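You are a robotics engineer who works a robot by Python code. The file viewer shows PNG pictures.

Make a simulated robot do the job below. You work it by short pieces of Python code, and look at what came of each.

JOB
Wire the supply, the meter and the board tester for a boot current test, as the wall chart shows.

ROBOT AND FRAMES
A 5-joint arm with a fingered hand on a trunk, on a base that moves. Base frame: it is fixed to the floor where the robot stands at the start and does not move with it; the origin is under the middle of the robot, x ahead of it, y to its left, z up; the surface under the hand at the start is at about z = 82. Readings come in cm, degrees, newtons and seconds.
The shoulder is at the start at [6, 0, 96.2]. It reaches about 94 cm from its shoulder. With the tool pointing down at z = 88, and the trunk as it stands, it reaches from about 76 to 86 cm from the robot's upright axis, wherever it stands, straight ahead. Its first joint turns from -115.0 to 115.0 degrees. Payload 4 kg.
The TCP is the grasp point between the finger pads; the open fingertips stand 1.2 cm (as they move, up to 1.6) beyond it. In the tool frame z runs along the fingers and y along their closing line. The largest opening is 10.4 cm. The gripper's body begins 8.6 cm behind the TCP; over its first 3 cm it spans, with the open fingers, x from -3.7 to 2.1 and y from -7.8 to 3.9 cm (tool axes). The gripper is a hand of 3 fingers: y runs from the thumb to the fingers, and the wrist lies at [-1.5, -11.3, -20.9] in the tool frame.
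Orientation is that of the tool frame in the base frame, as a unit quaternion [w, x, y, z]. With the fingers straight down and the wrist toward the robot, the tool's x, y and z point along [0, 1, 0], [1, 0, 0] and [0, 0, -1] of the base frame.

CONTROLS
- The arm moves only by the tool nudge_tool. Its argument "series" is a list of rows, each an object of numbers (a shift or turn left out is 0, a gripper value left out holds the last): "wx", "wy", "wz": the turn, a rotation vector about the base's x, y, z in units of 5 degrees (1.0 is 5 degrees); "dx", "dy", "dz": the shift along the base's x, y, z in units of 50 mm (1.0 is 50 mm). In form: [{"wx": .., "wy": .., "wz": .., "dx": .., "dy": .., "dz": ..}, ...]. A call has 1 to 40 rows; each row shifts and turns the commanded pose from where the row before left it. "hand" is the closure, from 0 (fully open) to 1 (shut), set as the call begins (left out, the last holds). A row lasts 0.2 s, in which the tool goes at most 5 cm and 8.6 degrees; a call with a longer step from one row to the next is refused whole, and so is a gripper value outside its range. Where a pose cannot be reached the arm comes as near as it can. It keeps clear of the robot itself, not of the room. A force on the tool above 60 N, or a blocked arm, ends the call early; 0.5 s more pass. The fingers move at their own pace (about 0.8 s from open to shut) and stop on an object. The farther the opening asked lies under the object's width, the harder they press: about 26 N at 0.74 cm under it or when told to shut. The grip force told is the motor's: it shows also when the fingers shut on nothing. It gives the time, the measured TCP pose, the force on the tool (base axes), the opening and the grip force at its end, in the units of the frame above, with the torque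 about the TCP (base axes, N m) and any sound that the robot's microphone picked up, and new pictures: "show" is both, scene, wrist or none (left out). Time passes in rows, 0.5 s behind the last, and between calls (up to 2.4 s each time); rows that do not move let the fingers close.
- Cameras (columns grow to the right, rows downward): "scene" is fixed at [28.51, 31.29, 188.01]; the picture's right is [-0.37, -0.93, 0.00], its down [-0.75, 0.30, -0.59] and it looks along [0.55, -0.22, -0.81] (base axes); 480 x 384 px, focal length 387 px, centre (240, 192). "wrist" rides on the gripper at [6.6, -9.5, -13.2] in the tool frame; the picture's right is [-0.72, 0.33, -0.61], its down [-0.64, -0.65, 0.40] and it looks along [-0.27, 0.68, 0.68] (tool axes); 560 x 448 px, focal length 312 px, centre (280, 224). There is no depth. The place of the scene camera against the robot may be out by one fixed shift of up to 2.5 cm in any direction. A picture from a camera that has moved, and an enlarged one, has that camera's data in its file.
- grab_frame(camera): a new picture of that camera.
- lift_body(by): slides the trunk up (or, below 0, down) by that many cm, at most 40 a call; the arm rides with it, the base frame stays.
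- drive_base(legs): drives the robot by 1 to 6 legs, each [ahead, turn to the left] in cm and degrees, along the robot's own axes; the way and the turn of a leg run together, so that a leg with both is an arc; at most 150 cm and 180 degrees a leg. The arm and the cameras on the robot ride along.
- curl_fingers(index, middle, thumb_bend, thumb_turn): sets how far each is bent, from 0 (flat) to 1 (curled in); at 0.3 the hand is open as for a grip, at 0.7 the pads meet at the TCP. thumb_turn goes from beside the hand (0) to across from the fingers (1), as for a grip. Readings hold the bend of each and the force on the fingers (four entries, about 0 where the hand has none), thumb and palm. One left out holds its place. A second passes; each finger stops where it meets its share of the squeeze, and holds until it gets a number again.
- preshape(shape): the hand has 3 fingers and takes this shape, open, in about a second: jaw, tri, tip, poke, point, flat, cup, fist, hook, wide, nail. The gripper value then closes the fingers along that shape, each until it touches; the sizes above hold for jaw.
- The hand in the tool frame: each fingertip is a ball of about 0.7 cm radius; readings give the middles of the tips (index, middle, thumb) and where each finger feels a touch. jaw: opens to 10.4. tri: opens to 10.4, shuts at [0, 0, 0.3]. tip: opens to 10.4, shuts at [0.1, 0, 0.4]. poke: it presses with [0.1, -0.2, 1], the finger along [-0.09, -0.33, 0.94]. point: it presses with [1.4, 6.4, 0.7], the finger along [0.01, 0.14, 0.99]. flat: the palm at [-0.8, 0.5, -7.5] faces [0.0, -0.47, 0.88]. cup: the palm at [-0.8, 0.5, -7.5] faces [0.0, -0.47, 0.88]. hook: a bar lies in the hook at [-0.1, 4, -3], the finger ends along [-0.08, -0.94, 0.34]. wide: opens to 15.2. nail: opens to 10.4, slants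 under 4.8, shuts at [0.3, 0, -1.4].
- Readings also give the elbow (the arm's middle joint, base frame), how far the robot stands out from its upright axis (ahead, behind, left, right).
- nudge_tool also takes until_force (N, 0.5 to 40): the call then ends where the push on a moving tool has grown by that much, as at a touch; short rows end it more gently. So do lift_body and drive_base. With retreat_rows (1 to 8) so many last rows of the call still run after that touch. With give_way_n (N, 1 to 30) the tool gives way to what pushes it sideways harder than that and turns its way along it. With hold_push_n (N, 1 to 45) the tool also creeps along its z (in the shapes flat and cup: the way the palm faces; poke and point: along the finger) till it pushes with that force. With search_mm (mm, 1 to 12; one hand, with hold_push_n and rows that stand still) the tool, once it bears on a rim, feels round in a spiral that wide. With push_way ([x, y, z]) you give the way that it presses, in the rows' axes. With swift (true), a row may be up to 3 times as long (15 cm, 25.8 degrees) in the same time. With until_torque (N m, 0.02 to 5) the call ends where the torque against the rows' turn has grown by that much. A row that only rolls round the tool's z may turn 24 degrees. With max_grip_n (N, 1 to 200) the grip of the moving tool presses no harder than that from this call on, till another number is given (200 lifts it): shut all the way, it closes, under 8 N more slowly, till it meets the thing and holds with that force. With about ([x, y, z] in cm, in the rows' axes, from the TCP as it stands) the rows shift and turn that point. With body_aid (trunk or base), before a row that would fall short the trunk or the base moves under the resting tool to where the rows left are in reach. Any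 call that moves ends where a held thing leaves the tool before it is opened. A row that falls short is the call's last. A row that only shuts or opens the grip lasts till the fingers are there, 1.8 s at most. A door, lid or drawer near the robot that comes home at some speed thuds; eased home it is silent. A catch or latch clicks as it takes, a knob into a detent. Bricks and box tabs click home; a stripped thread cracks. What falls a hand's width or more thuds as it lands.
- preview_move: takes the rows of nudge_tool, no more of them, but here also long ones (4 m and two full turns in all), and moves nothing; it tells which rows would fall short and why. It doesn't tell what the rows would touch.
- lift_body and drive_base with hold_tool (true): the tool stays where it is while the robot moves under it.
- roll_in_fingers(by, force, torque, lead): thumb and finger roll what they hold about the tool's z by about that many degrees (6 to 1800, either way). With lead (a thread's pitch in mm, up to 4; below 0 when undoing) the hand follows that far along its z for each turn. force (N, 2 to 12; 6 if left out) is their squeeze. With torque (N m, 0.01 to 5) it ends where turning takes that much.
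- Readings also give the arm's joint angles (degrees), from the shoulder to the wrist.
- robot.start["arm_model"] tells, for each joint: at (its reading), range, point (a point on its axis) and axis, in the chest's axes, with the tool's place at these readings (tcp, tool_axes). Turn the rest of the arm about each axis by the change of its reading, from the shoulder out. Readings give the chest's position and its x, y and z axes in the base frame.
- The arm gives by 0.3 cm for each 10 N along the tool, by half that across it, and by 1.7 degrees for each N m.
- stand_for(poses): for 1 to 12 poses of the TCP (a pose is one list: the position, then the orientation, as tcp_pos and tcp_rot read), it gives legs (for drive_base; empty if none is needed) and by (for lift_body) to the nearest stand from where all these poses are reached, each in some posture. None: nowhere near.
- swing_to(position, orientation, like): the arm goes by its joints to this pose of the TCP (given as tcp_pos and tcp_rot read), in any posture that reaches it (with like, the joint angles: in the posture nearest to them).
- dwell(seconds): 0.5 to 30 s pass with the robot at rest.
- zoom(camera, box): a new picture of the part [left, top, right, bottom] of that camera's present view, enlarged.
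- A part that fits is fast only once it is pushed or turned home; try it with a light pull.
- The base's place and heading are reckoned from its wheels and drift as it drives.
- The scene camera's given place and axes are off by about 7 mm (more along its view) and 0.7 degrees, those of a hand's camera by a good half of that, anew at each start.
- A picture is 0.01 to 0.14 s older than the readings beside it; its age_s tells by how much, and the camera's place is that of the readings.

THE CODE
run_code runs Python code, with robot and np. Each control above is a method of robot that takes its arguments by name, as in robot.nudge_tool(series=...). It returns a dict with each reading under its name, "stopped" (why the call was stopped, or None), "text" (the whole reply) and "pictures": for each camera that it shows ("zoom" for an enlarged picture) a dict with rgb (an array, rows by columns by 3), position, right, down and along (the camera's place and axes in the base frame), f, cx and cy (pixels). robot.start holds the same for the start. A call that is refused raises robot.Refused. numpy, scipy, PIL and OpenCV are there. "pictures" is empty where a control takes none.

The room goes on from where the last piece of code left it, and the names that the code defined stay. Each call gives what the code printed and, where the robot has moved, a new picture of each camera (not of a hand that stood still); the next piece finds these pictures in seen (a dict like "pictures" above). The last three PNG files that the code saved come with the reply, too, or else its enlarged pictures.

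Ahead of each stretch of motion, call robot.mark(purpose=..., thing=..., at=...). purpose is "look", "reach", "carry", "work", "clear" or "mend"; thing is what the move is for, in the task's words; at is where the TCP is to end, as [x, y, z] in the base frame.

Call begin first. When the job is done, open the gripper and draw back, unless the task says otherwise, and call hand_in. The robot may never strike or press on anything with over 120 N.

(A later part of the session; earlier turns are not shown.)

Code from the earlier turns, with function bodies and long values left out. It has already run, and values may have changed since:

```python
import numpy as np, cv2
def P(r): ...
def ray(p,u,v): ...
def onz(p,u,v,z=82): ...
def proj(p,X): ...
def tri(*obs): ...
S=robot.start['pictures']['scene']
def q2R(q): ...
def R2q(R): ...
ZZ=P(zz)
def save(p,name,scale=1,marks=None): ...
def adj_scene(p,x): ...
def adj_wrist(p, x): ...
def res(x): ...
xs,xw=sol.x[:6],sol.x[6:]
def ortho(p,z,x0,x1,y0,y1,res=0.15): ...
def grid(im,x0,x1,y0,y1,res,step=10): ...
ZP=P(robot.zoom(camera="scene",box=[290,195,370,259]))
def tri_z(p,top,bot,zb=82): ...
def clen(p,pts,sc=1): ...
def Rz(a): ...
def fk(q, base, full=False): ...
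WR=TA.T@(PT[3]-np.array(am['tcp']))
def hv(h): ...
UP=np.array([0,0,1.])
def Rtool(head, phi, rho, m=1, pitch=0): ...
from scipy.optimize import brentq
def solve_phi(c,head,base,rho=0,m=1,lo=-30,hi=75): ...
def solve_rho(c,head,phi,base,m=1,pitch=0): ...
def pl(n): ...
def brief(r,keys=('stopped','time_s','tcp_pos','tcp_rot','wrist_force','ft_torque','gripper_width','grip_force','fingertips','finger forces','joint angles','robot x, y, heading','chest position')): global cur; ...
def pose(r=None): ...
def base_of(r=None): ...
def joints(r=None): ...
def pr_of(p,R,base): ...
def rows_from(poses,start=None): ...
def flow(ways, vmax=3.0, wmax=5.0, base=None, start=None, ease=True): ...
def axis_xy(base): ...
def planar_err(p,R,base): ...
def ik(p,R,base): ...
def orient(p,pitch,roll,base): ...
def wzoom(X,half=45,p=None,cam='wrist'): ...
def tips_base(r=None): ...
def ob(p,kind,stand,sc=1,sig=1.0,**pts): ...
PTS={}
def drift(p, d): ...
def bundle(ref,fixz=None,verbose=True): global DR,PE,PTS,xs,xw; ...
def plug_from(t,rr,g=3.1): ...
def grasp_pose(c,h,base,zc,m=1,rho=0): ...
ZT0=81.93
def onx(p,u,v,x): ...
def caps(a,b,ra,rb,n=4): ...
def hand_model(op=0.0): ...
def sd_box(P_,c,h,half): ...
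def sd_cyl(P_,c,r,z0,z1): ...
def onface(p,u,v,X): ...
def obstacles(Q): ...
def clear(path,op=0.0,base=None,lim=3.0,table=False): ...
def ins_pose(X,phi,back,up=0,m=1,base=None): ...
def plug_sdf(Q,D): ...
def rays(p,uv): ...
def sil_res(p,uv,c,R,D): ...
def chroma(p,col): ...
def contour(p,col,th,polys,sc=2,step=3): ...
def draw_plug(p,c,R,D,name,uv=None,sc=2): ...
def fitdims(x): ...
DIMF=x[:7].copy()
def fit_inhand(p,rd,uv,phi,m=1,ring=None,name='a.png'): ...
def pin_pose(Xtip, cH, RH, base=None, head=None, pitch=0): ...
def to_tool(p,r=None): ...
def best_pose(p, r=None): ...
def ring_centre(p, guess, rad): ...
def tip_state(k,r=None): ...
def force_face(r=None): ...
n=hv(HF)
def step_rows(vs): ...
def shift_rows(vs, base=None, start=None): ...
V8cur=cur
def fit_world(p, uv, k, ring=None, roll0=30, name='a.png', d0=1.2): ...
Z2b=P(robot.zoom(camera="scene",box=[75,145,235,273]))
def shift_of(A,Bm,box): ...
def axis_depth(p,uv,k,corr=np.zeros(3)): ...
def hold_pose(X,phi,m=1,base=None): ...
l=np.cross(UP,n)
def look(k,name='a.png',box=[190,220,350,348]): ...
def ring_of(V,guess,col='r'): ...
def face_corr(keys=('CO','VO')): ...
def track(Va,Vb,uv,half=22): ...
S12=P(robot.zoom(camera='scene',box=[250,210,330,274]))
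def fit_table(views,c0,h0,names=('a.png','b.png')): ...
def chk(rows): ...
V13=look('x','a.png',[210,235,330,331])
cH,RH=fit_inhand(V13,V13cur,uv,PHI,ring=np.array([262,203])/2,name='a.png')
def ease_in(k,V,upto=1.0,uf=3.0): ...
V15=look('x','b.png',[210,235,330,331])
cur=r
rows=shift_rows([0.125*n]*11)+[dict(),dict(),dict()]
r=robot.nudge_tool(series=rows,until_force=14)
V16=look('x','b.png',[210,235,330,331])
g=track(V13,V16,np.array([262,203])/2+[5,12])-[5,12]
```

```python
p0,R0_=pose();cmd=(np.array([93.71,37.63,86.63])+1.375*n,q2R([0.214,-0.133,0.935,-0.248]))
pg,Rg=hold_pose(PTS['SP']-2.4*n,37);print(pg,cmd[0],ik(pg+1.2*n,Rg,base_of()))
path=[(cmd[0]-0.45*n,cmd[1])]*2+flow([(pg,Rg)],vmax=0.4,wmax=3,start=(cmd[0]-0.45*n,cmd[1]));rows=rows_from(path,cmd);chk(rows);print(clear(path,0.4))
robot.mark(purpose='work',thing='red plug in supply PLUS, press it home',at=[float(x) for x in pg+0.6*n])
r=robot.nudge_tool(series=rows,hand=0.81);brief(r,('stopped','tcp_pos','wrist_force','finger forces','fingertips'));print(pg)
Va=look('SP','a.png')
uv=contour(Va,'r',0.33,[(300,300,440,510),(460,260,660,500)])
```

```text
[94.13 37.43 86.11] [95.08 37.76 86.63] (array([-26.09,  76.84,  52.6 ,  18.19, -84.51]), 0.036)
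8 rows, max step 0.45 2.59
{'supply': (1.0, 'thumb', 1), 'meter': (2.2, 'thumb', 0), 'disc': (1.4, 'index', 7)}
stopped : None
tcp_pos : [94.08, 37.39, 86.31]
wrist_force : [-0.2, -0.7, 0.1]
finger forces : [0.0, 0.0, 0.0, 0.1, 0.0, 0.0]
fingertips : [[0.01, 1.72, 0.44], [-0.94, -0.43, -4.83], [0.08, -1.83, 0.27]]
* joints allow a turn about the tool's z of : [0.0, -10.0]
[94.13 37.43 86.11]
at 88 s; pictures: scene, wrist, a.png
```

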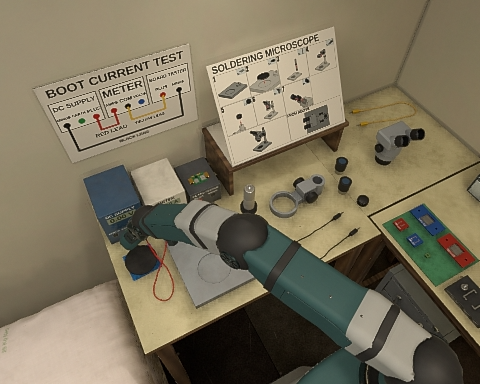

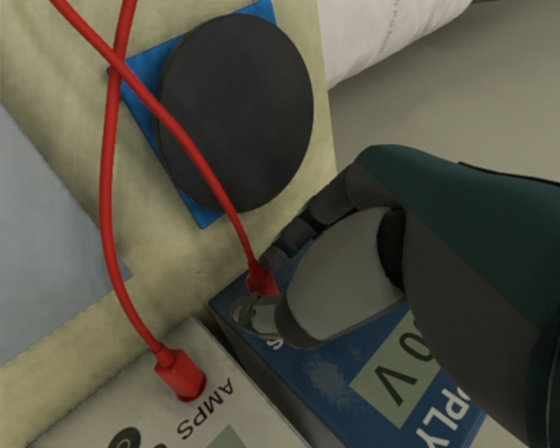

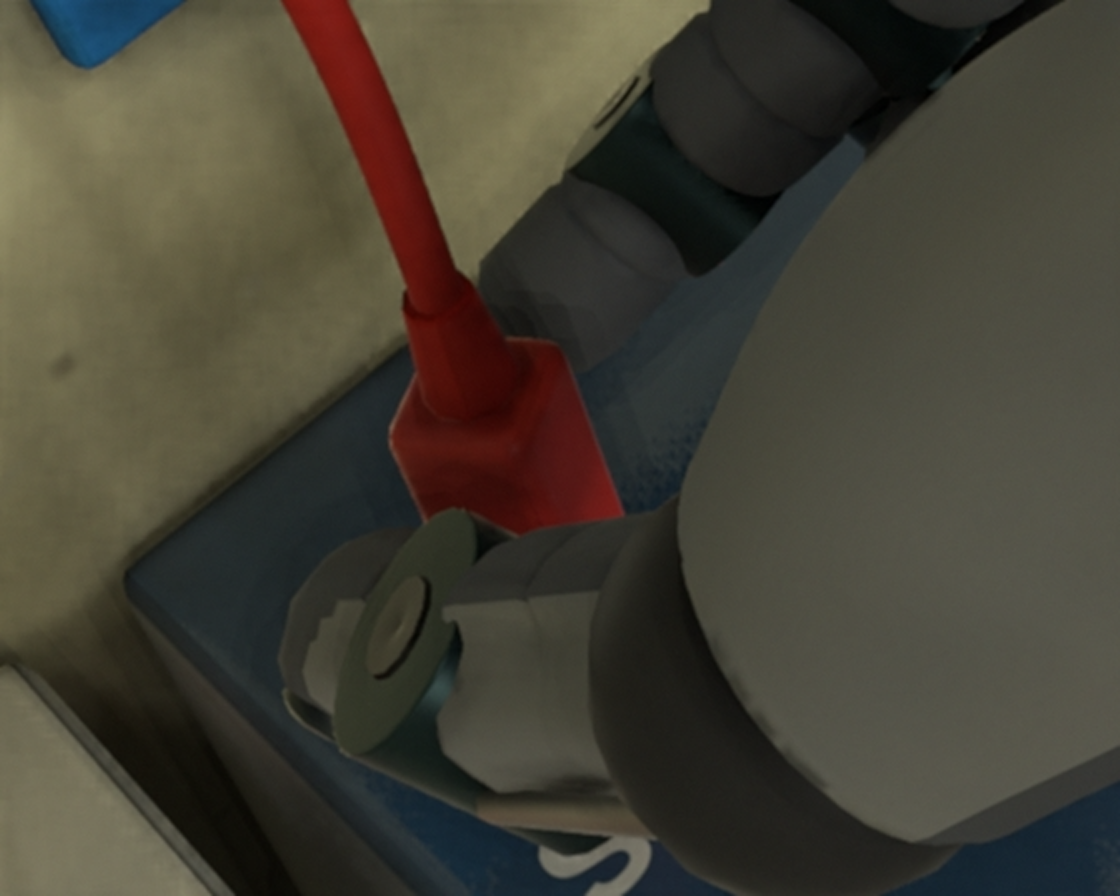

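```python
print(axis_depth(Va,np.array([438,294])/2,'SP'))
r=robot.nudge_tool(series=[dict()]*3,hand=1.0,max_grip_n=200);brief(r,('stopped','tcp_pos','finger forces','grip_force','fingertips'));print(force_face())
Vb=look('SP','b.png');g=track(Va,Vb,np.array([438,294])/2+[5,12])-[5,12];print(g*2,axis_depth(Vb,g,'SP'))
if np.abs(force_face()[1:]).max()<2.5:
    r=robot.nudge_tool(series=[dict()]*8,hold_push_n=14,push_way=[float(x) for x in n]);brief(r,('stopped','tcp_pos','wrist_force','ft_torque','finger forces','grip_force','fingertips'));print(force_face())
    Vc=look('SP');g=track(Vb,Vc,g+[5,12])-[5,12];print(g*2,axis_depth(Vc,g,'SP'))
```

```text
(np.float64(1.19), array([-0.  ,  0.04,  0.02]))
stopped : None
tcp_pos : [94.12, 37.35, 86.3]
finger forces : [24.0, 0.1, 0.0, 0.0, 25.1, 0.0]
grip_force : 26.2
fingertips : [[0.09, 0.89, 0.37], [-0.81, -0.39, -5.43], [0.01, -1.17, 0.3]]
* mean force : [0.4, -0.11, 0.43]
* touch : [[0.05, 0.53, 0.35], None, [-0.05, -0.63, 0.33]]
* joints allow a turn about the tool's z of : [0.0, -10.0]
[ 0.39 -0.15  0.43]
[450. 288.] (np.float64(1.23), array([-0.01,  0.09,  0.04]))
stopped : None
tcp_pos : [94.29, 37.32, 86.24]
wrist_force : [-14.0, -0.7, 0.8]
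ft_torque : [-0.02, 0.05, 0.03]
finger forces : [26.8, 0.1, 0.1, 0.1, 27.7, 0.0]
grip_force : 26.1
fingertips : [[0.09, 0.89, 0.37], [-0.96, -0.31, -5.83], [0.16, -1.12, 0.26]]
* mean force : [-11.23, -1.67, 1.97]
* touch : [[0.11, 0.58, 0.42], None, [0.17, -0.57, 0.23]]
* joints allow a turn about the tool's z of : [0.0, -10.0]
[-11.34  -0.6    1.97]
[432. 262.] (np.float64(1.09), array([-0.01,  0.09,  0.04]))
at 92 s; pictures: scene, wrist, b.png, a.png
```

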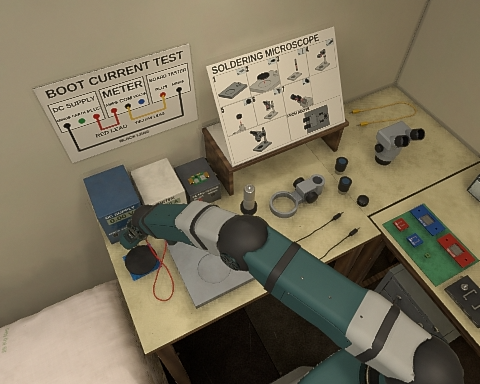

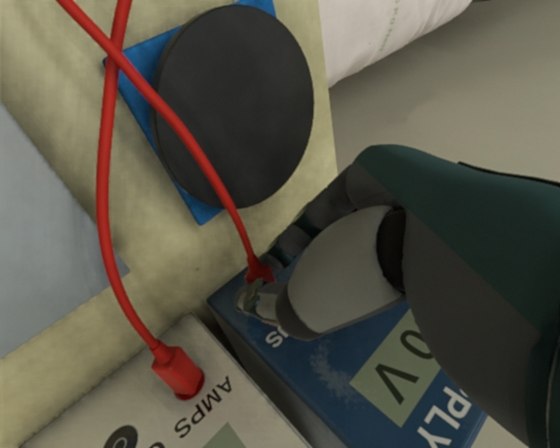

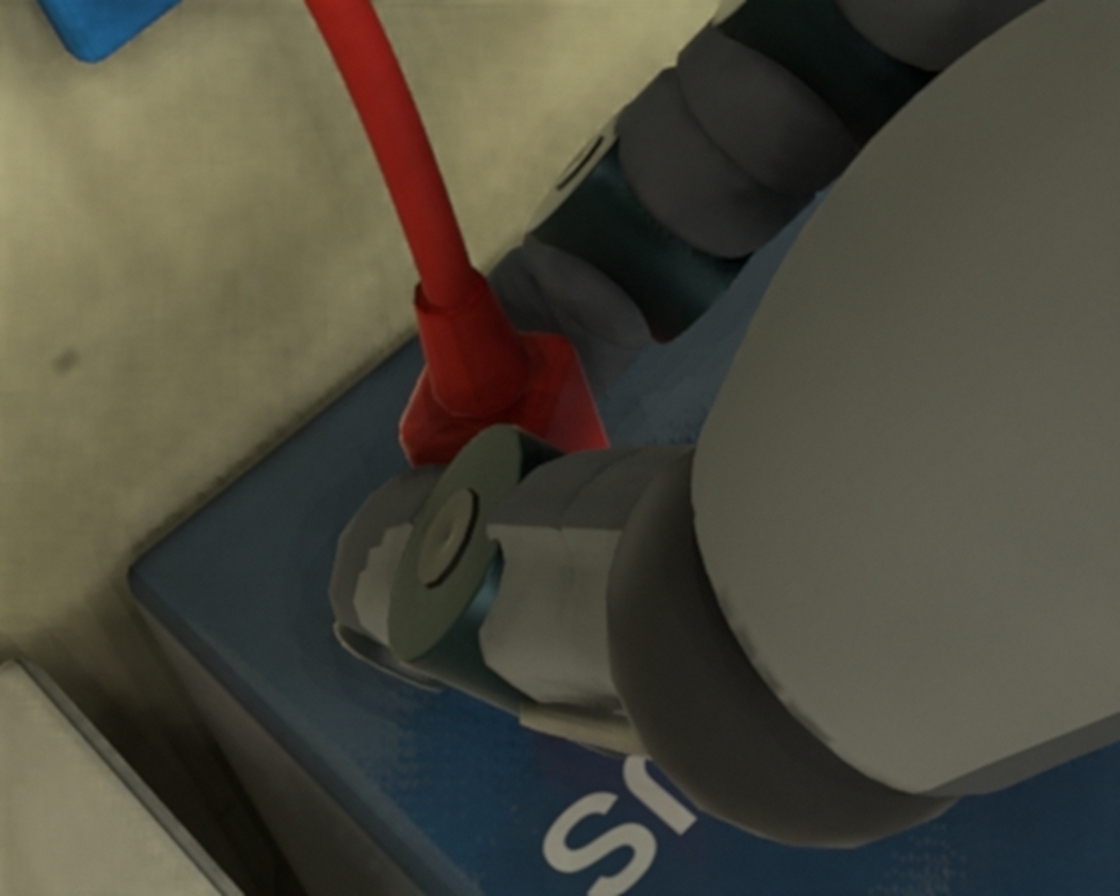

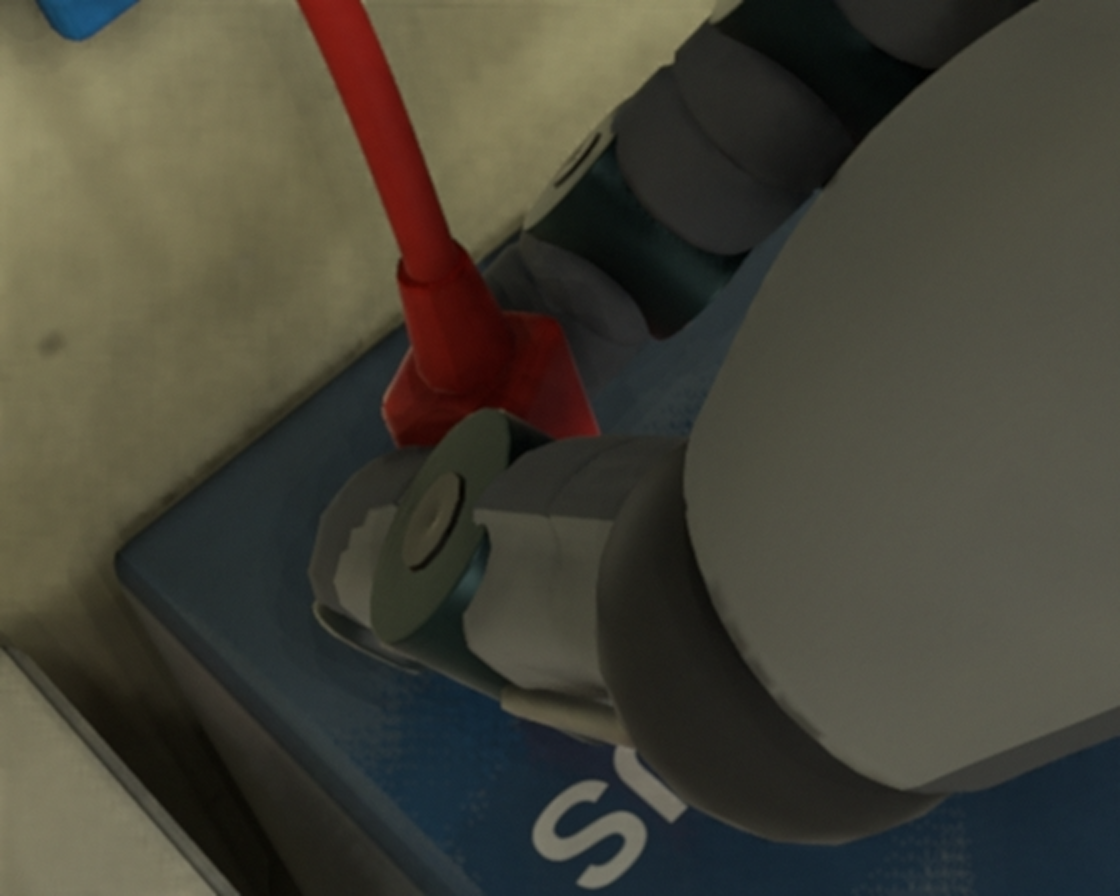

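```python
rows=step_rows([(-0.035*l+0.035*UP)]*4)+[dict()]*5
r=robot.nudge_tool(series=rows,hold_push_n=20,push_way=[float(x) for x in n]);brief(r,('stopped','tcp_pos','wrist_force','ft_torque','finger forces','grip_force','fingertips'));print(force_face())
Vd=look('SP');g2=track(Vc,Vd,g+[5,12])-[5,12];print(g2*2,axis_depth(Vd,g2,'SP'))
```

```text
stopped : None
tcp_pos : [95.01, 37.59, 86.24]
wrist_force : [-17.8, -0.6, 0.6]
ft_torque : [-0.03, 0.07, 0.03]
finger forces : [27.8, 0.0, 0.0, 0.1, 27.9, 0.0]
grip_force : 25.2
fingertips : [[0.09, 0.89, 0.37], [-0.96, -0.31, -5.83], [0.39, -1.11, 0.24]]
* mean force : [-17.76, -1.36, 0.55]
* touch : [[0.09, 0.55, 0.43], None, [0.27, -0.66, 0.35]]
* joints allow a turn about the tool's z of : [0.0, -20.0]
* heard : snap
[-17.81   0.32   0.55]
[422. 248.] (np.float64(1.65), array([ 0.  , -0.03, -0.01]))
at 94 s; pictures: scene, wrist, a.png
```

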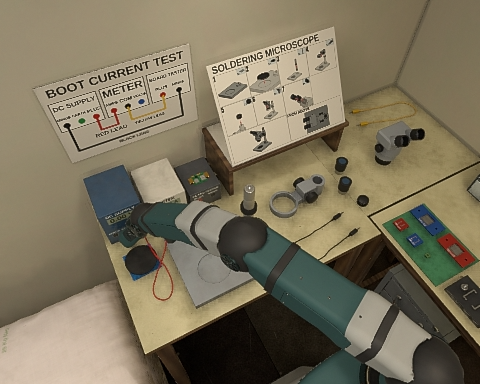

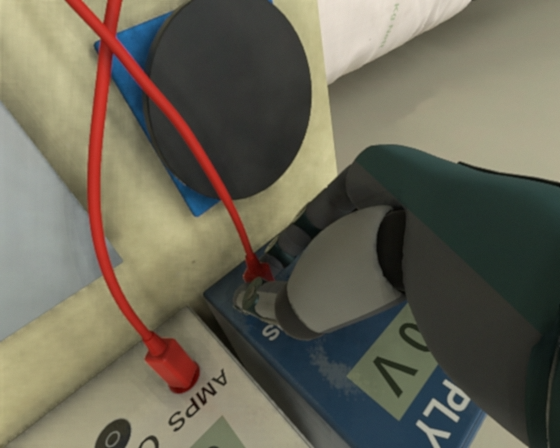

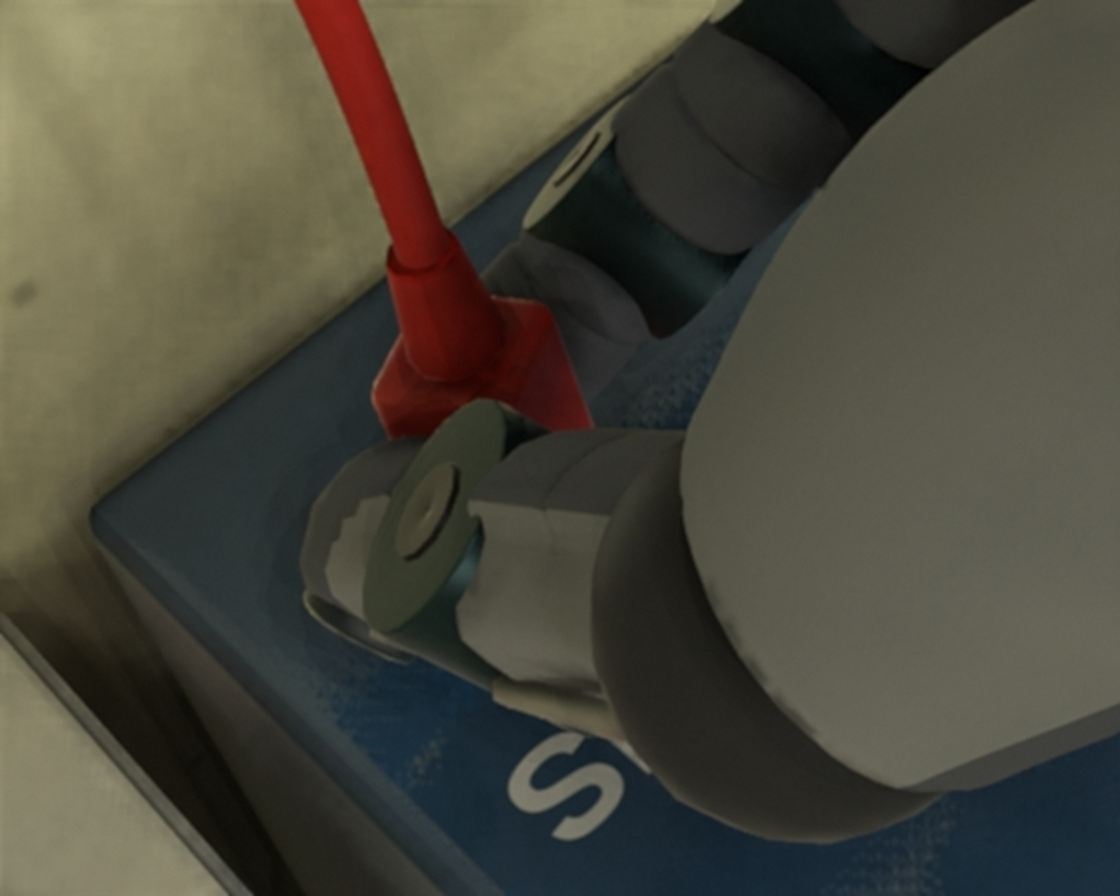

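```python
r=robot.nudge_tool(series=step_rows([-0.26*n]*4)+[dict()]*3);brief(r,('stopped','tcp_pos'));print(force_face())
Ve=look('SP');g3=track(Vd,Ve,g2+[5,12])-[5,12];dd=axis_depth(Ve,g3,'SP');print(dd)
ZP2=P(robot.zoom(camera="scene",box=[290,195,370,259]));print('b1',shift_of(ZP,ZP2,(245,90,335,160)),'b2',shift_of(ZP,ZP2,(345,185,430,255)))
TIPZ=np.array([0,-0.06,0.5]);ZC=ZT0+0.85
B=base_of();p0,R0_=pose();pr0=np.array(pr_of(p0,R0_,B))
c,h=plug_from(PTS['b2t'],PTS['b2r'],3.1);pg,Rg,phi=grasp_pose(c,h,B,ZC);print(pg,phi)
pre=pg+[0,0,5.0];pr1=np.array(pr_of(pre,Rg,B))
out=p0-3.2*R0_[:,2]+[0,0,0.8]
path=[(p0,R0_)]*2+flow([(out,pr0),(np.array([82,28,95.]),pr0),(np.array([74,7,95.5]),pr0*0.6+pr1*0.4),(np.array([72,-14,92.]),pr0*0.12+pr1*0.88),(pre,pr1)],vmax=3.0)
rows=rows_from(path);chk(rows);print(clear(path,0.5,lim=4));print(robot.preview_move(series=rows)['text'])
```

```text
stopped : None
tcp_pos : [94.75, 37.33, 86.25]
* mean force : [-1.58, 1.41, -1.52]
* touch : [[0.09, 0.6, 0.33], None, [0.04, -0.58, 0.3]]
* joints allow a turn about the tool's z of : [0.0, -10.0]
[-1.44  1.55 -1.52]
(np.float64(1.67), array([-0.01,  0.06,  0.03]))
b1 [-0.13  0.07] b2 [-0.2   0.05]
[ 71.39 -22.72  83.15] 42.17928309726886
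32 rows, max step 3.11 5.65
{'supply': (0.9, 'index', 0), 'meter': (1.8, 'thumb', 0), 'disc': (1.8, 'index', 1)}
every row is in reach
fingertips at the last pose, as now bent (base frame): [[72.4, -22.6, 87.9], [70.4, -19.6, 93.2], [70.5, -23.0, 88.0]]
at 96 s; pictures: scene, wrist, a.png
```

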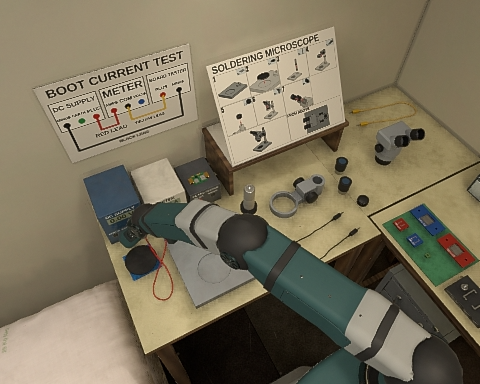

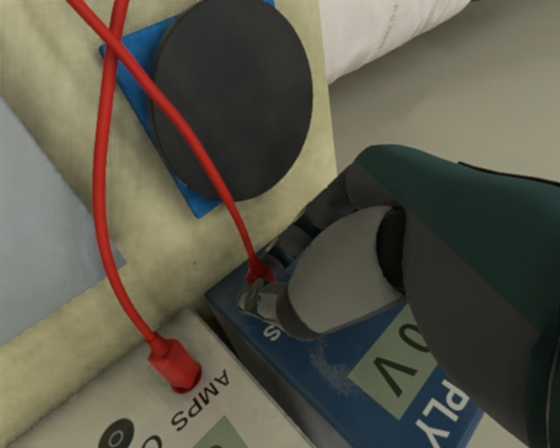

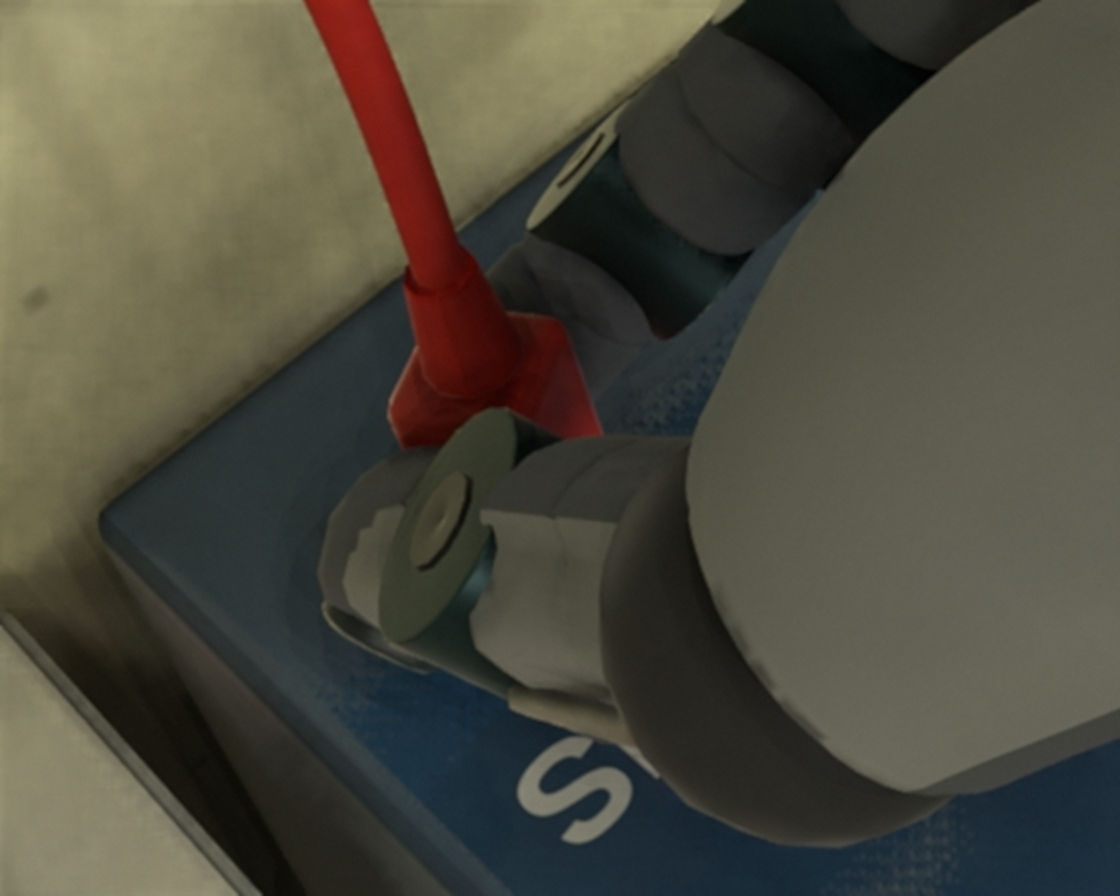

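```python
r=robot.nudge_tool(series=step_rows([-0.22*n])+[dict()]*2);brief(r,('stopped','tcp_pos'));print(force_face())
Ve=look('SP');g3=track(Vd,Ve,g2+[5,12])-[5,12];dd=axis_depth(Ve,g3,'SP');print(dd)
if dd[0]>1.5:
    p0,R0_=pose();cm=p0-0.08*n
    path=[(p0,R0_)]*2+flow([(out,pr0),(np.array([82,28,95.]),pr0),(np.array([74,7,95.5]),pr0*0.6+pr1*0.4),(np.array([72,-14,92.]),pr0*0.12+pr1*0.88),(pg+[0,0.3,4.0],pr1)],vmax=3.0)
    path+=[(pg+[0,dy,dz],Rg) for dy,dz in[(0.1,2.8),(0,1.8),(0,1.1),(0,0.7)]]
    rows=rows_from(path,(cm,R0_));chk(rows)
    robot.mark(purpose='reach',thing='black lead, near plug',at=[float(x) for x in pg])
    r=robot.nudge_tool(series=rows,hand=0.795);brief(r);print(path[-1][0])
    V17=P(robot.zoom(camera='wrist',box=[190,220,350,348]));cb=plug_from(PTS['b2t'],PTS['b2r'],2.8)[0];draw_plug(adj_wrist(V17,xw),cb,Rz(h),DIMF,'a.png')
    save(P(robot.zoom(camera='scene',box=[100,185,200,265])),'b.png',2)
```

```text
stopped : None
tcp_pos : [94.71, 37.31, 86.29]
* mean force : [1.91, 2.3, -3.57]
* touch : [[0.05, 0.64, 0.37], None, [0.11, -0.51, 0.32]]
* joints allow a turn about the tool's z of : [0.0, -10.0]
[ 2.12  2.11 -3.57]
(np.float64(1.72), array([-0.01,  0.15,  0.07]))
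36 rows, max step 3.11 5.71
stopped : None
time_s : 104.8
tcp_pos : [71.34, -22.69, 83.95]
tcp_rot : [0.28, 0.574, 0.737, -0.223]
wrist_force : [-0.4, 0.5, -0.3]
ft_torque : [-0.02, 0.03, 0.01]
gripper_width : 2.09
grip_force : 0.1
fingertips : [[-0.04, 1.79, 0.37], [-0.85, -0.34, -4.67], [-0.05, -1.93, 0.26]]
finger forces : [0.1, 0.0, 0.0, 0.1, 0.1, 0.1]
joint angles : [32.9, 60.2, 0.0, 126.0, 0.0, -59.5, -56.6]
robot x, y, heading : [23.9, 0.98, 4.9]
chest position : [23.73, 1.07, 122.56]
* joints allow a turn about the tool's z of : [0.0, 0.0]
[ 71.39 -22.72  83.85]
at 105 s; pictures: scene, wrist, a.png, b.png
```

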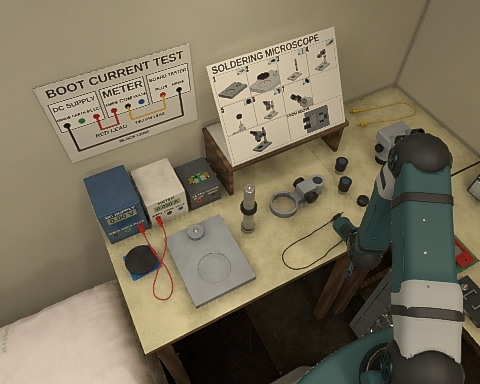

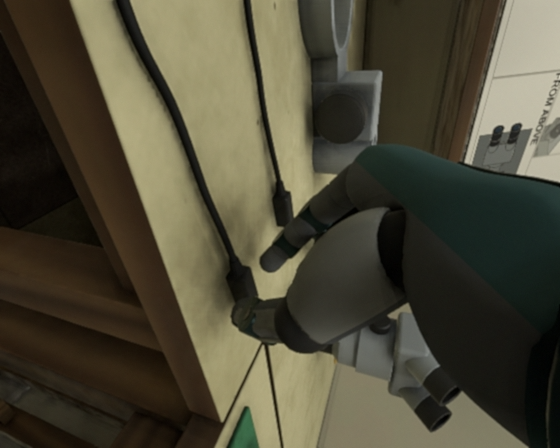

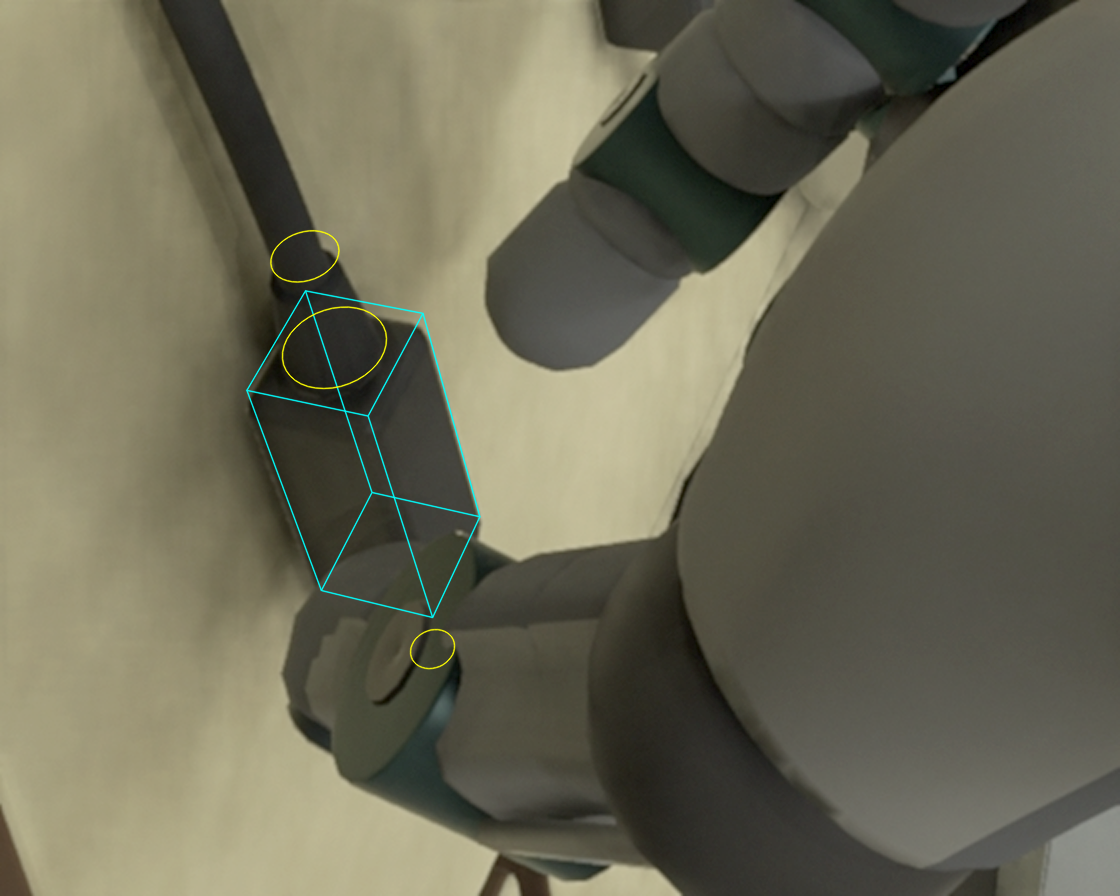

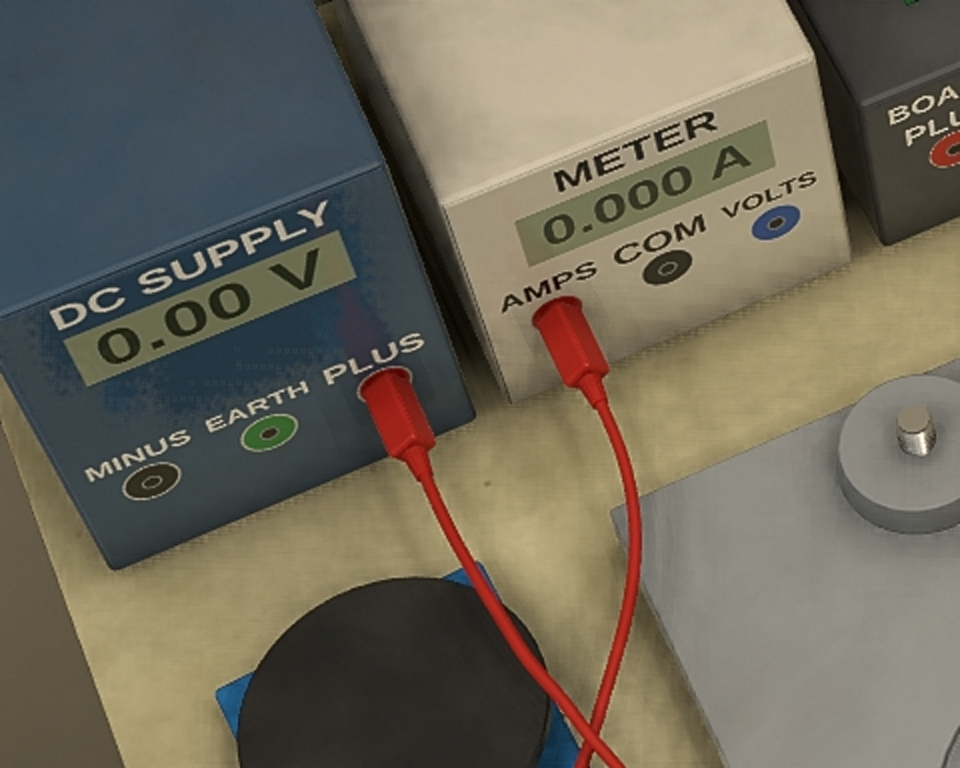

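```python
def tool_ray(p,uv,t,R):
    o,d=ray(p,*uv);return R.T@(o-t),R.T@d
Sc=P(robot.zoom(camera='scene',box=[320,250,400,314]));save(Sc,'a.png',2)
rs=[tool_ray(adj_scene(ZZ,xs),(268/2,551/2),np.array(robot.start['tcp_pos'])+[0.63,0.06,0],q2R(robot.start['tcp_rot'])),
    tool_ray(adj_scene(S12,xs),(769/2,445/2),np.array([78.97,-12.17,88.76]),q2R([0.199,0.568,0.785,-0.146])),
    tool_ray(adj_scene(Z2b,xs),((1632-960)/2,516/2),*pose(V8cur))]
A=np.zeros((3,3));b=np.zeros(3)
for o,d in rs: M=np.eye(3)-np.outer(d,d);A+=M;b+=M@o
X=np.linalg.solve(A,b);print(X,[np.linalg.norm(np.cross(X-o,d)).round(2) for o,d in rs])
s=adj_scene(S,xs);print(PTS['pole'])
Sp=P(robot.zoom(camera='scene',box=[210,175,290,239]));sp=adj_scene(Sp,xs)
th=np.linspace(0,2*np.pi,10)[:-1];save(sp,'b.png',2,[np.r_[PTS['pole'][:2]+rr*np.array([np.cos(t),np.sin(t)]),z] for rr,z in[(1.55,102.3),(2.5,94.5),(2.1,83.3)] for t in th])
def hand_model(op=0.0):
    H={}
    H['index']=caps((0,0.9+op,0.5),(0.1,1.6+op,-0.8),0.8,0.8,2)+caps((0.1,1.6+op,-0.8),(0.2,2.5+op*0.8,-2.9),0.85,0.9)+caps((0.2,2.5+op*0.8,-2.9),(0.6,3.0,-7.2),0.95,1.2)
    H['middle']=caps((-1.1,3.0,-7.2),(-1.1,2.6,-3.0),1.2,0.95)+caps((-1.1,2.6,-3),(-1,0.2,-2.8),0.95,0.9)+caps((-1,0.2,-2.8),(-0.9,-0.4,-5.2),0.9,0.8)
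    H['thumb']=caps((0,-1.2-op,0.4),(0,-2.0-op,-1.4),0.9,1.0,3)+caps((0,-2-op,-1.4),(0,-3.3-op*0.6,-4.4),1.0,1.3)+caps((0,-3.0,-5.2),(0,-2.4,-8.5),1.7,1.9)
    H['palm']=caps((-0.4,2.6,-7.6),(-1.2,-4.5,-12),2.4,3.0)+caps((-1.5,-5.5,-13.2),WR,3.3,3.8,5)
    H['cam']=[(*X,1.6)]+caps(X,(1.5,-8.5,-16.5),0.9,1.0)
    return {k:np.array(v) for k,v in H.items()}
for ph in(12,15,18,21,24): print('TM',ph,[clear([ins_pose(PTS['TM'],ph,b)],op) for b,op in[(2.2,0),(-0.3,0.6)]])
```

```text
[  6.81 -10.56 -14.7 ] [np.float64(0.02), np.float64(0.06), np.float64(0.06)]
[ 85.26   6.44 103.28]
TM 12 [{'post': (1.5, 'cam', 0), 'tester': (2.7, 'middle', 0), 'plate': (2.0, 'index', 0)}, {'post': (2.3, 'cam', 0), 'meter': (1.1, 'palm', 0), 'tester': (0.2, 'middle', 0)}]
TM 15 [{'post': (1.1, 'cam', 0), 'tester': (2.9, 'middle', 0), 'plate': (2.0, 'index', 0)}, {'post': (1.7, 'cam', 0), 'meter': (1.4, 'palm', 0), 'tester': (0.4, 'middle', 0)}]
TM 18 [{'post': (0.9, 'cam', 0), 'plate': (1.9, 'index', 0)}, {'post': (1.2, 'cam', 0), 'meter': (1.8, 'palm', 0), 'tester': (0.6, 'middle', 0)}]
TM 21 [{'post': (0.8, 'cam', 0), 'plate': (1.8, 'index', 0)}, {'post': (0.7, 'cam', 0), 'meter': (2.2, 'palm', 0), 'tester': (0.7, 'thumb', 0)}]
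TM 24 [{'post': (0.8, 'cam', 0), 'plate': (1.7, 'index', 0)}, {'post': (0.3, 'cam', 0), 'meter': (2.6, 'palm', 0), 'tester': (0.7, 'thumb', 0)}]
at 105 s; pictures: a.png, b.png
```

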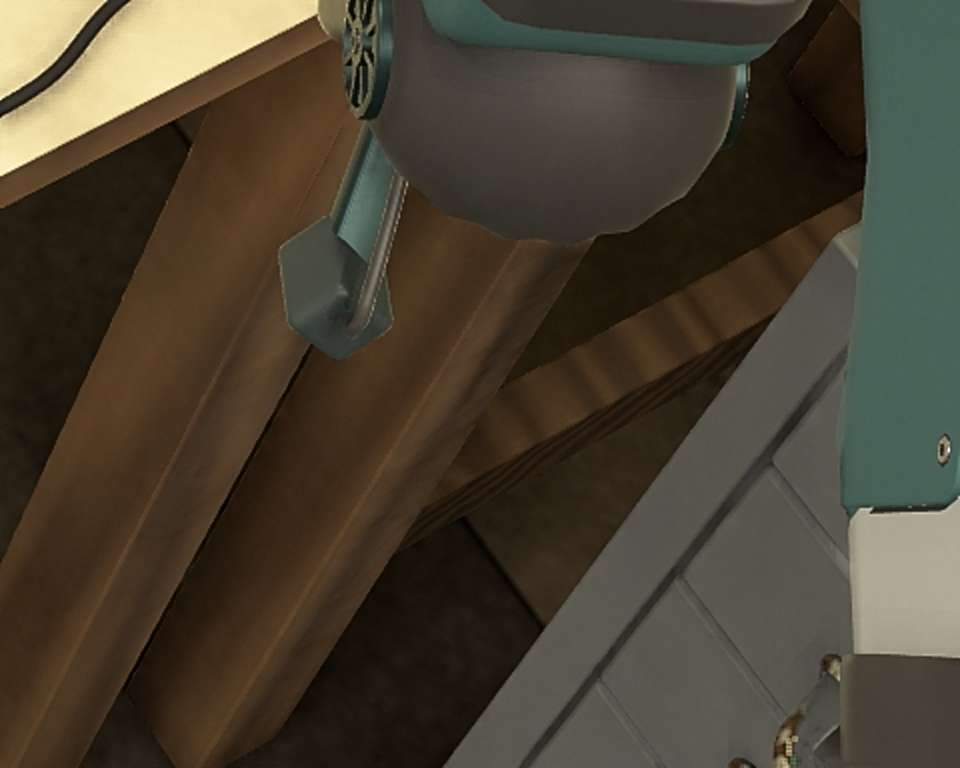

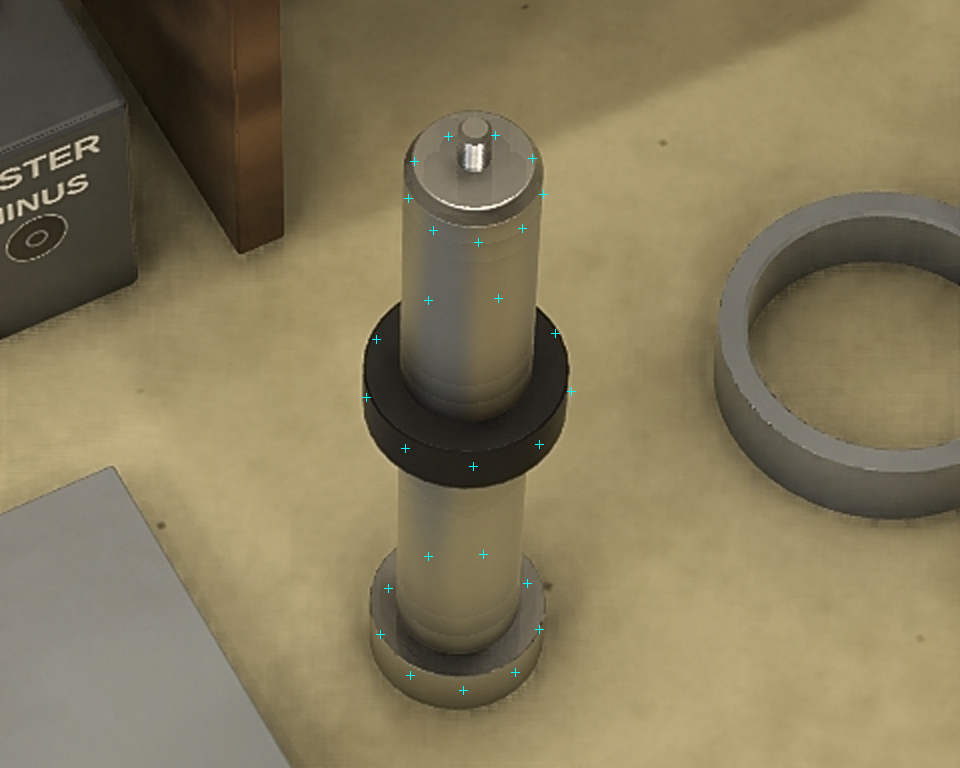

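```python
B=base_of();cg=c+0.08*hv(h);pg,Rg,phi=grasp_pose(cg,h,B,ZC)
st0=best_pose(V17);p0=st0[0]
rows=rows_from([(p0+(pg-p0)*u,Rg) for u in(0.45,0.8,1.0)],st0)
r=robot.nudge_tool(series=rows);brief(r,('stopped','tcp_pos','wrist_force','finger forces'));print(pg)
r=robot.nudge_tool(series=[dict()],hand=1.0,max_grip_n=3.5);brief(r,('stopped','tcp_pos','wrist_force','finger forces','gripper_width','fingertips'))
Va=look('b','a.png',[210,235,330,331])
dh=brentq(lambda d:grasp_pose(cg,h+d,B,ZC)[2]-17.5,-40,0);print(dh)
path=[grasp_pose(cg+np.array([0.4,0,0])*u,h+dh*u,B,ZC+0.03)[:2] for u in(0.08,0.22,0.39,0.56,0.73,0.88,0.97,1.0)];rows=rows_from(path,(pg,Rg));chk(rows)
robot.mark(purpose='work',thing='black lead, near plug: set its angle in the pinch',at=[float(x) for x in path[-1][0]])
r=robot.nudge_tool(series=rows);brief(r,('stopped','tcp_pos','wrist_force','finger forces','gripper_width','fingertips'));print(path[-1][0]);CMD=path[-1]
Vb=look('b','b.png',[210,235,330,331]);Vbcur=cur
draw_plug(adj_wrist(Vb,xw),np.r_[(cg+[0.4,0,0]+0.35*hv(h+dh))[:2],ZT0+0.58],Rz(h+dh),DIMF,'b.png');
```

```text
stopped : None
tcp_pos : [71.39, -22.83, 83.19]
wrist_force : [-0.7, -0.1, 0.2]
finger forces : [0.4, 0.1, 0.1, 0.0, 0.1, 0.0]
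* touch : [[0.25, 1.99, 1.26], None, None]
* joints allow a turn about the tool's z of : [0.0, 0.0]
[ 71.41 -22.79  83.15]
stopped : None
tcp_pos : [71.4, -22.79, 83.24]
wrist_force : [2.1, 0.3, 2.6]
finger forces : [3.6, 0.0, 0.1, 0.0, 1.4, 0.0]
gripper_width : 0.77
fingertips : [[0.16, 1.08, 0.44], [-0.93, -0.31, -4.75], [0.09, -1.4, 0.26]]
* mean force : [0.2, 0.32, 1.92]
* touch : [[0.25, 1.06, 0.93], None, [-0.03, -0.72, 0.4]]
* joints allow a turn about the tool's z of : [0.0, 0.0]
-22.28077768977581
8 rows, max step 0.1 6.0
stopped : None
tcp_pos : [71.85, -22.84, 83.35]
wrist_force : [0.1, 0.4, 4.4]
finger forces : [8.2, 0.0, 0.0, 0.1, 5.0, 0.0]
gripper_width : 0.58
fingertips : [[0.07, 0.93, 0.36], [-0.92, -0.31, -5.32], [0.09, -1.4, 0.26]]
* touch : [[0.14, 0.71, 0.71], None, [-0.04, -0.76, 0.19]]
* joints allow a turn about the tool's z of : [0.0, 0.0]
[ 71.91 -23.    83.29]
at 108 s; pictures: scene, wrist, a.png, b.png
```

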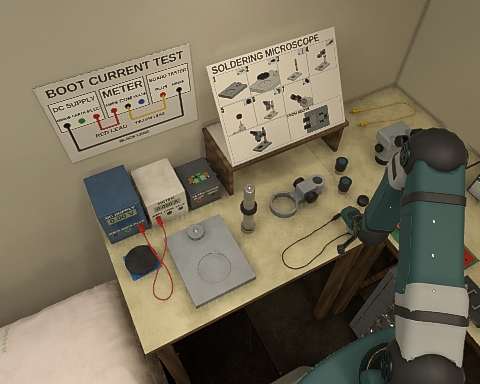

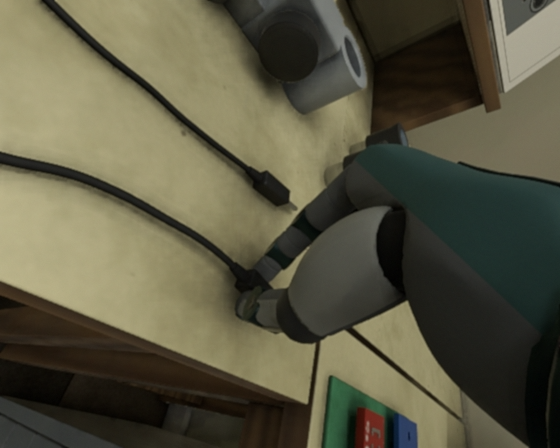

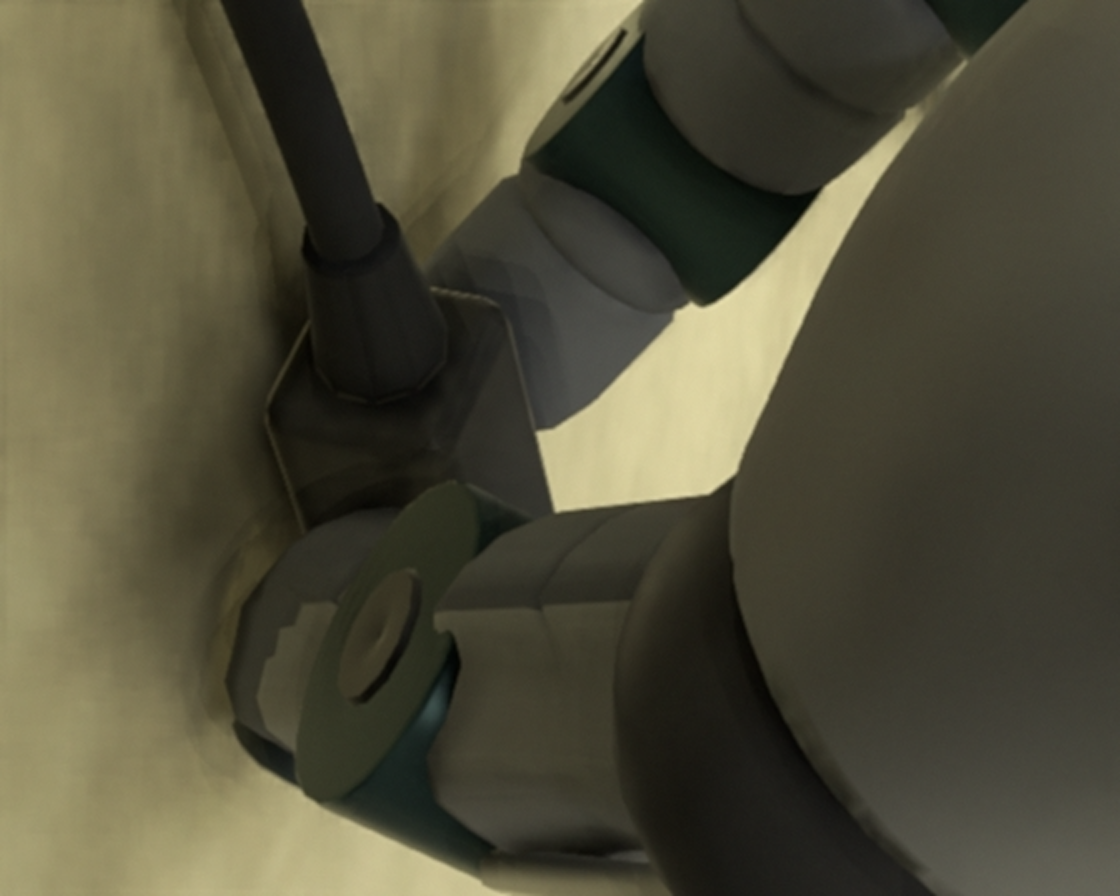

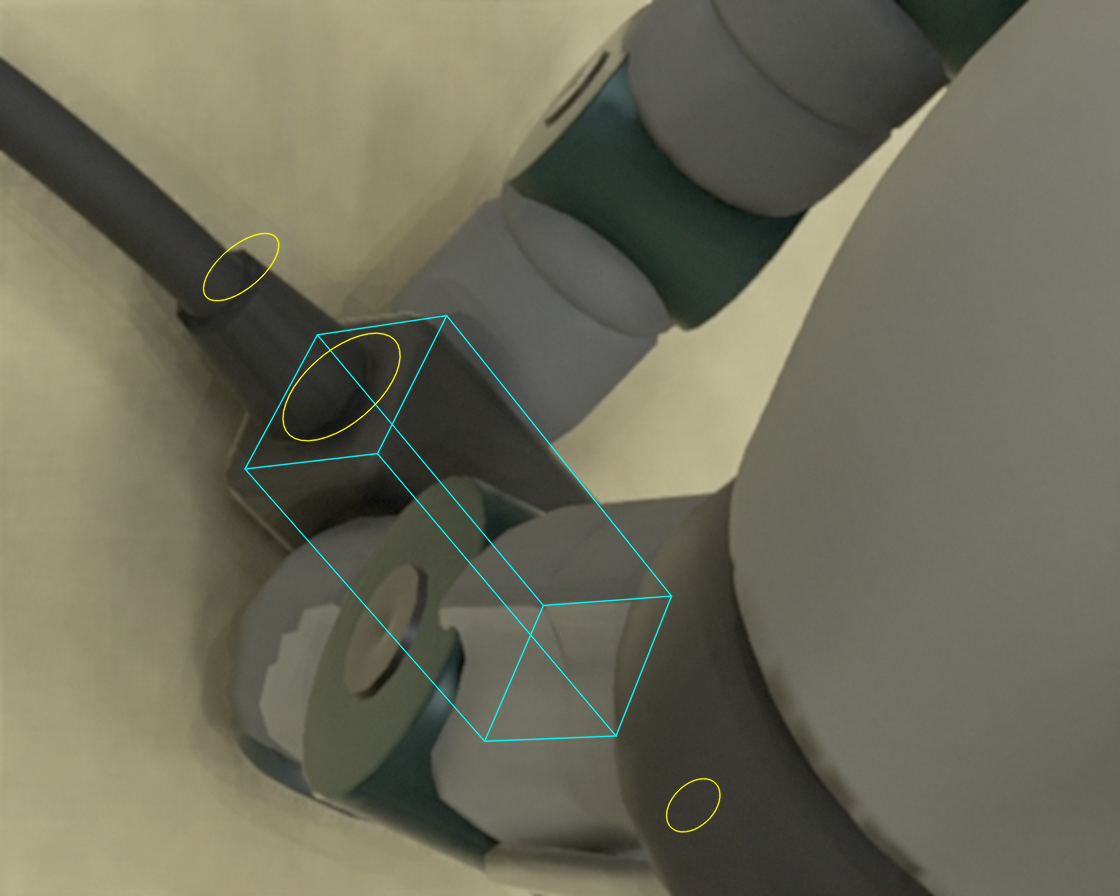

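```python
PHI=17.5
r=robot.nudge_tool(series=[dict(dz=0.008),dict(),dict()],hand=1.0,max_grip_n=200);brief(r,('stopped','tcp_pos','wrist_force','finger forces','gripper_width','fingertips'))
Vb=look('b','b.png',[210,235,330,331])
p0,R0_=CMD[0]+[0,0,0.04],CMD[1];pr0=np.array(pr_of(p0,R0_,B));hov=ins_pose(PTS['TM']+0.8*l,PHI,3.0,6.0);pr1=np.array(pr_of(*hov,B))
path=flow([(p0+[0,0.3,3.5],pr0),(np.array([72.5,-9,95.5]),pr0*0.6+pr1*0.4),(np.array([75,10,97.5]),pr0*0.15+pr1*0.85),(np.array([84,17,96.5]),pr1),hov],vmax=2.5,wmax=5,start=(p0,R0_));rows=rows_from(path,(p0,R0_));chk(rows)
print(clear(path,lim=5));print(robot.preview_move(series=rows)['text'])
```

```text
stopped : None
tcp_pos : [71.79, -22.85, 83.43]
wrist_force : [0.5, 0.4, 0.8]
finger forces : [12.0, 0.0, 0.0, 0.0, 12.1, 0.0]
gripper_width : 0.44
fingertips : [[0.07, 0.93, 0.36], [-0.9, -0.23, -5.82], [-0.05, -1.21, 0.26]]
* mean force : [-0.1, 0.45, 0.83]
* touch : [[0.1, 0.49, 0.41], None, [0.0, -0.66, 0.31]]
* joints allow a turn about the tool's z of : [0.0, 0.0]
30 rows, max step 2.72 8.04
{'post': (4.3, 'cam', 29), 'tester': (4.1, 'index', 29)}
every row is in reach
fingertips at the last pose, as now bent (base frame): [[94.0, 14.2, 91.4], [92.8, 16.8, 97.1], [94.2, 12.6, 92.7]]
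at 109 s; pictures: scene, wrist, b.png
```

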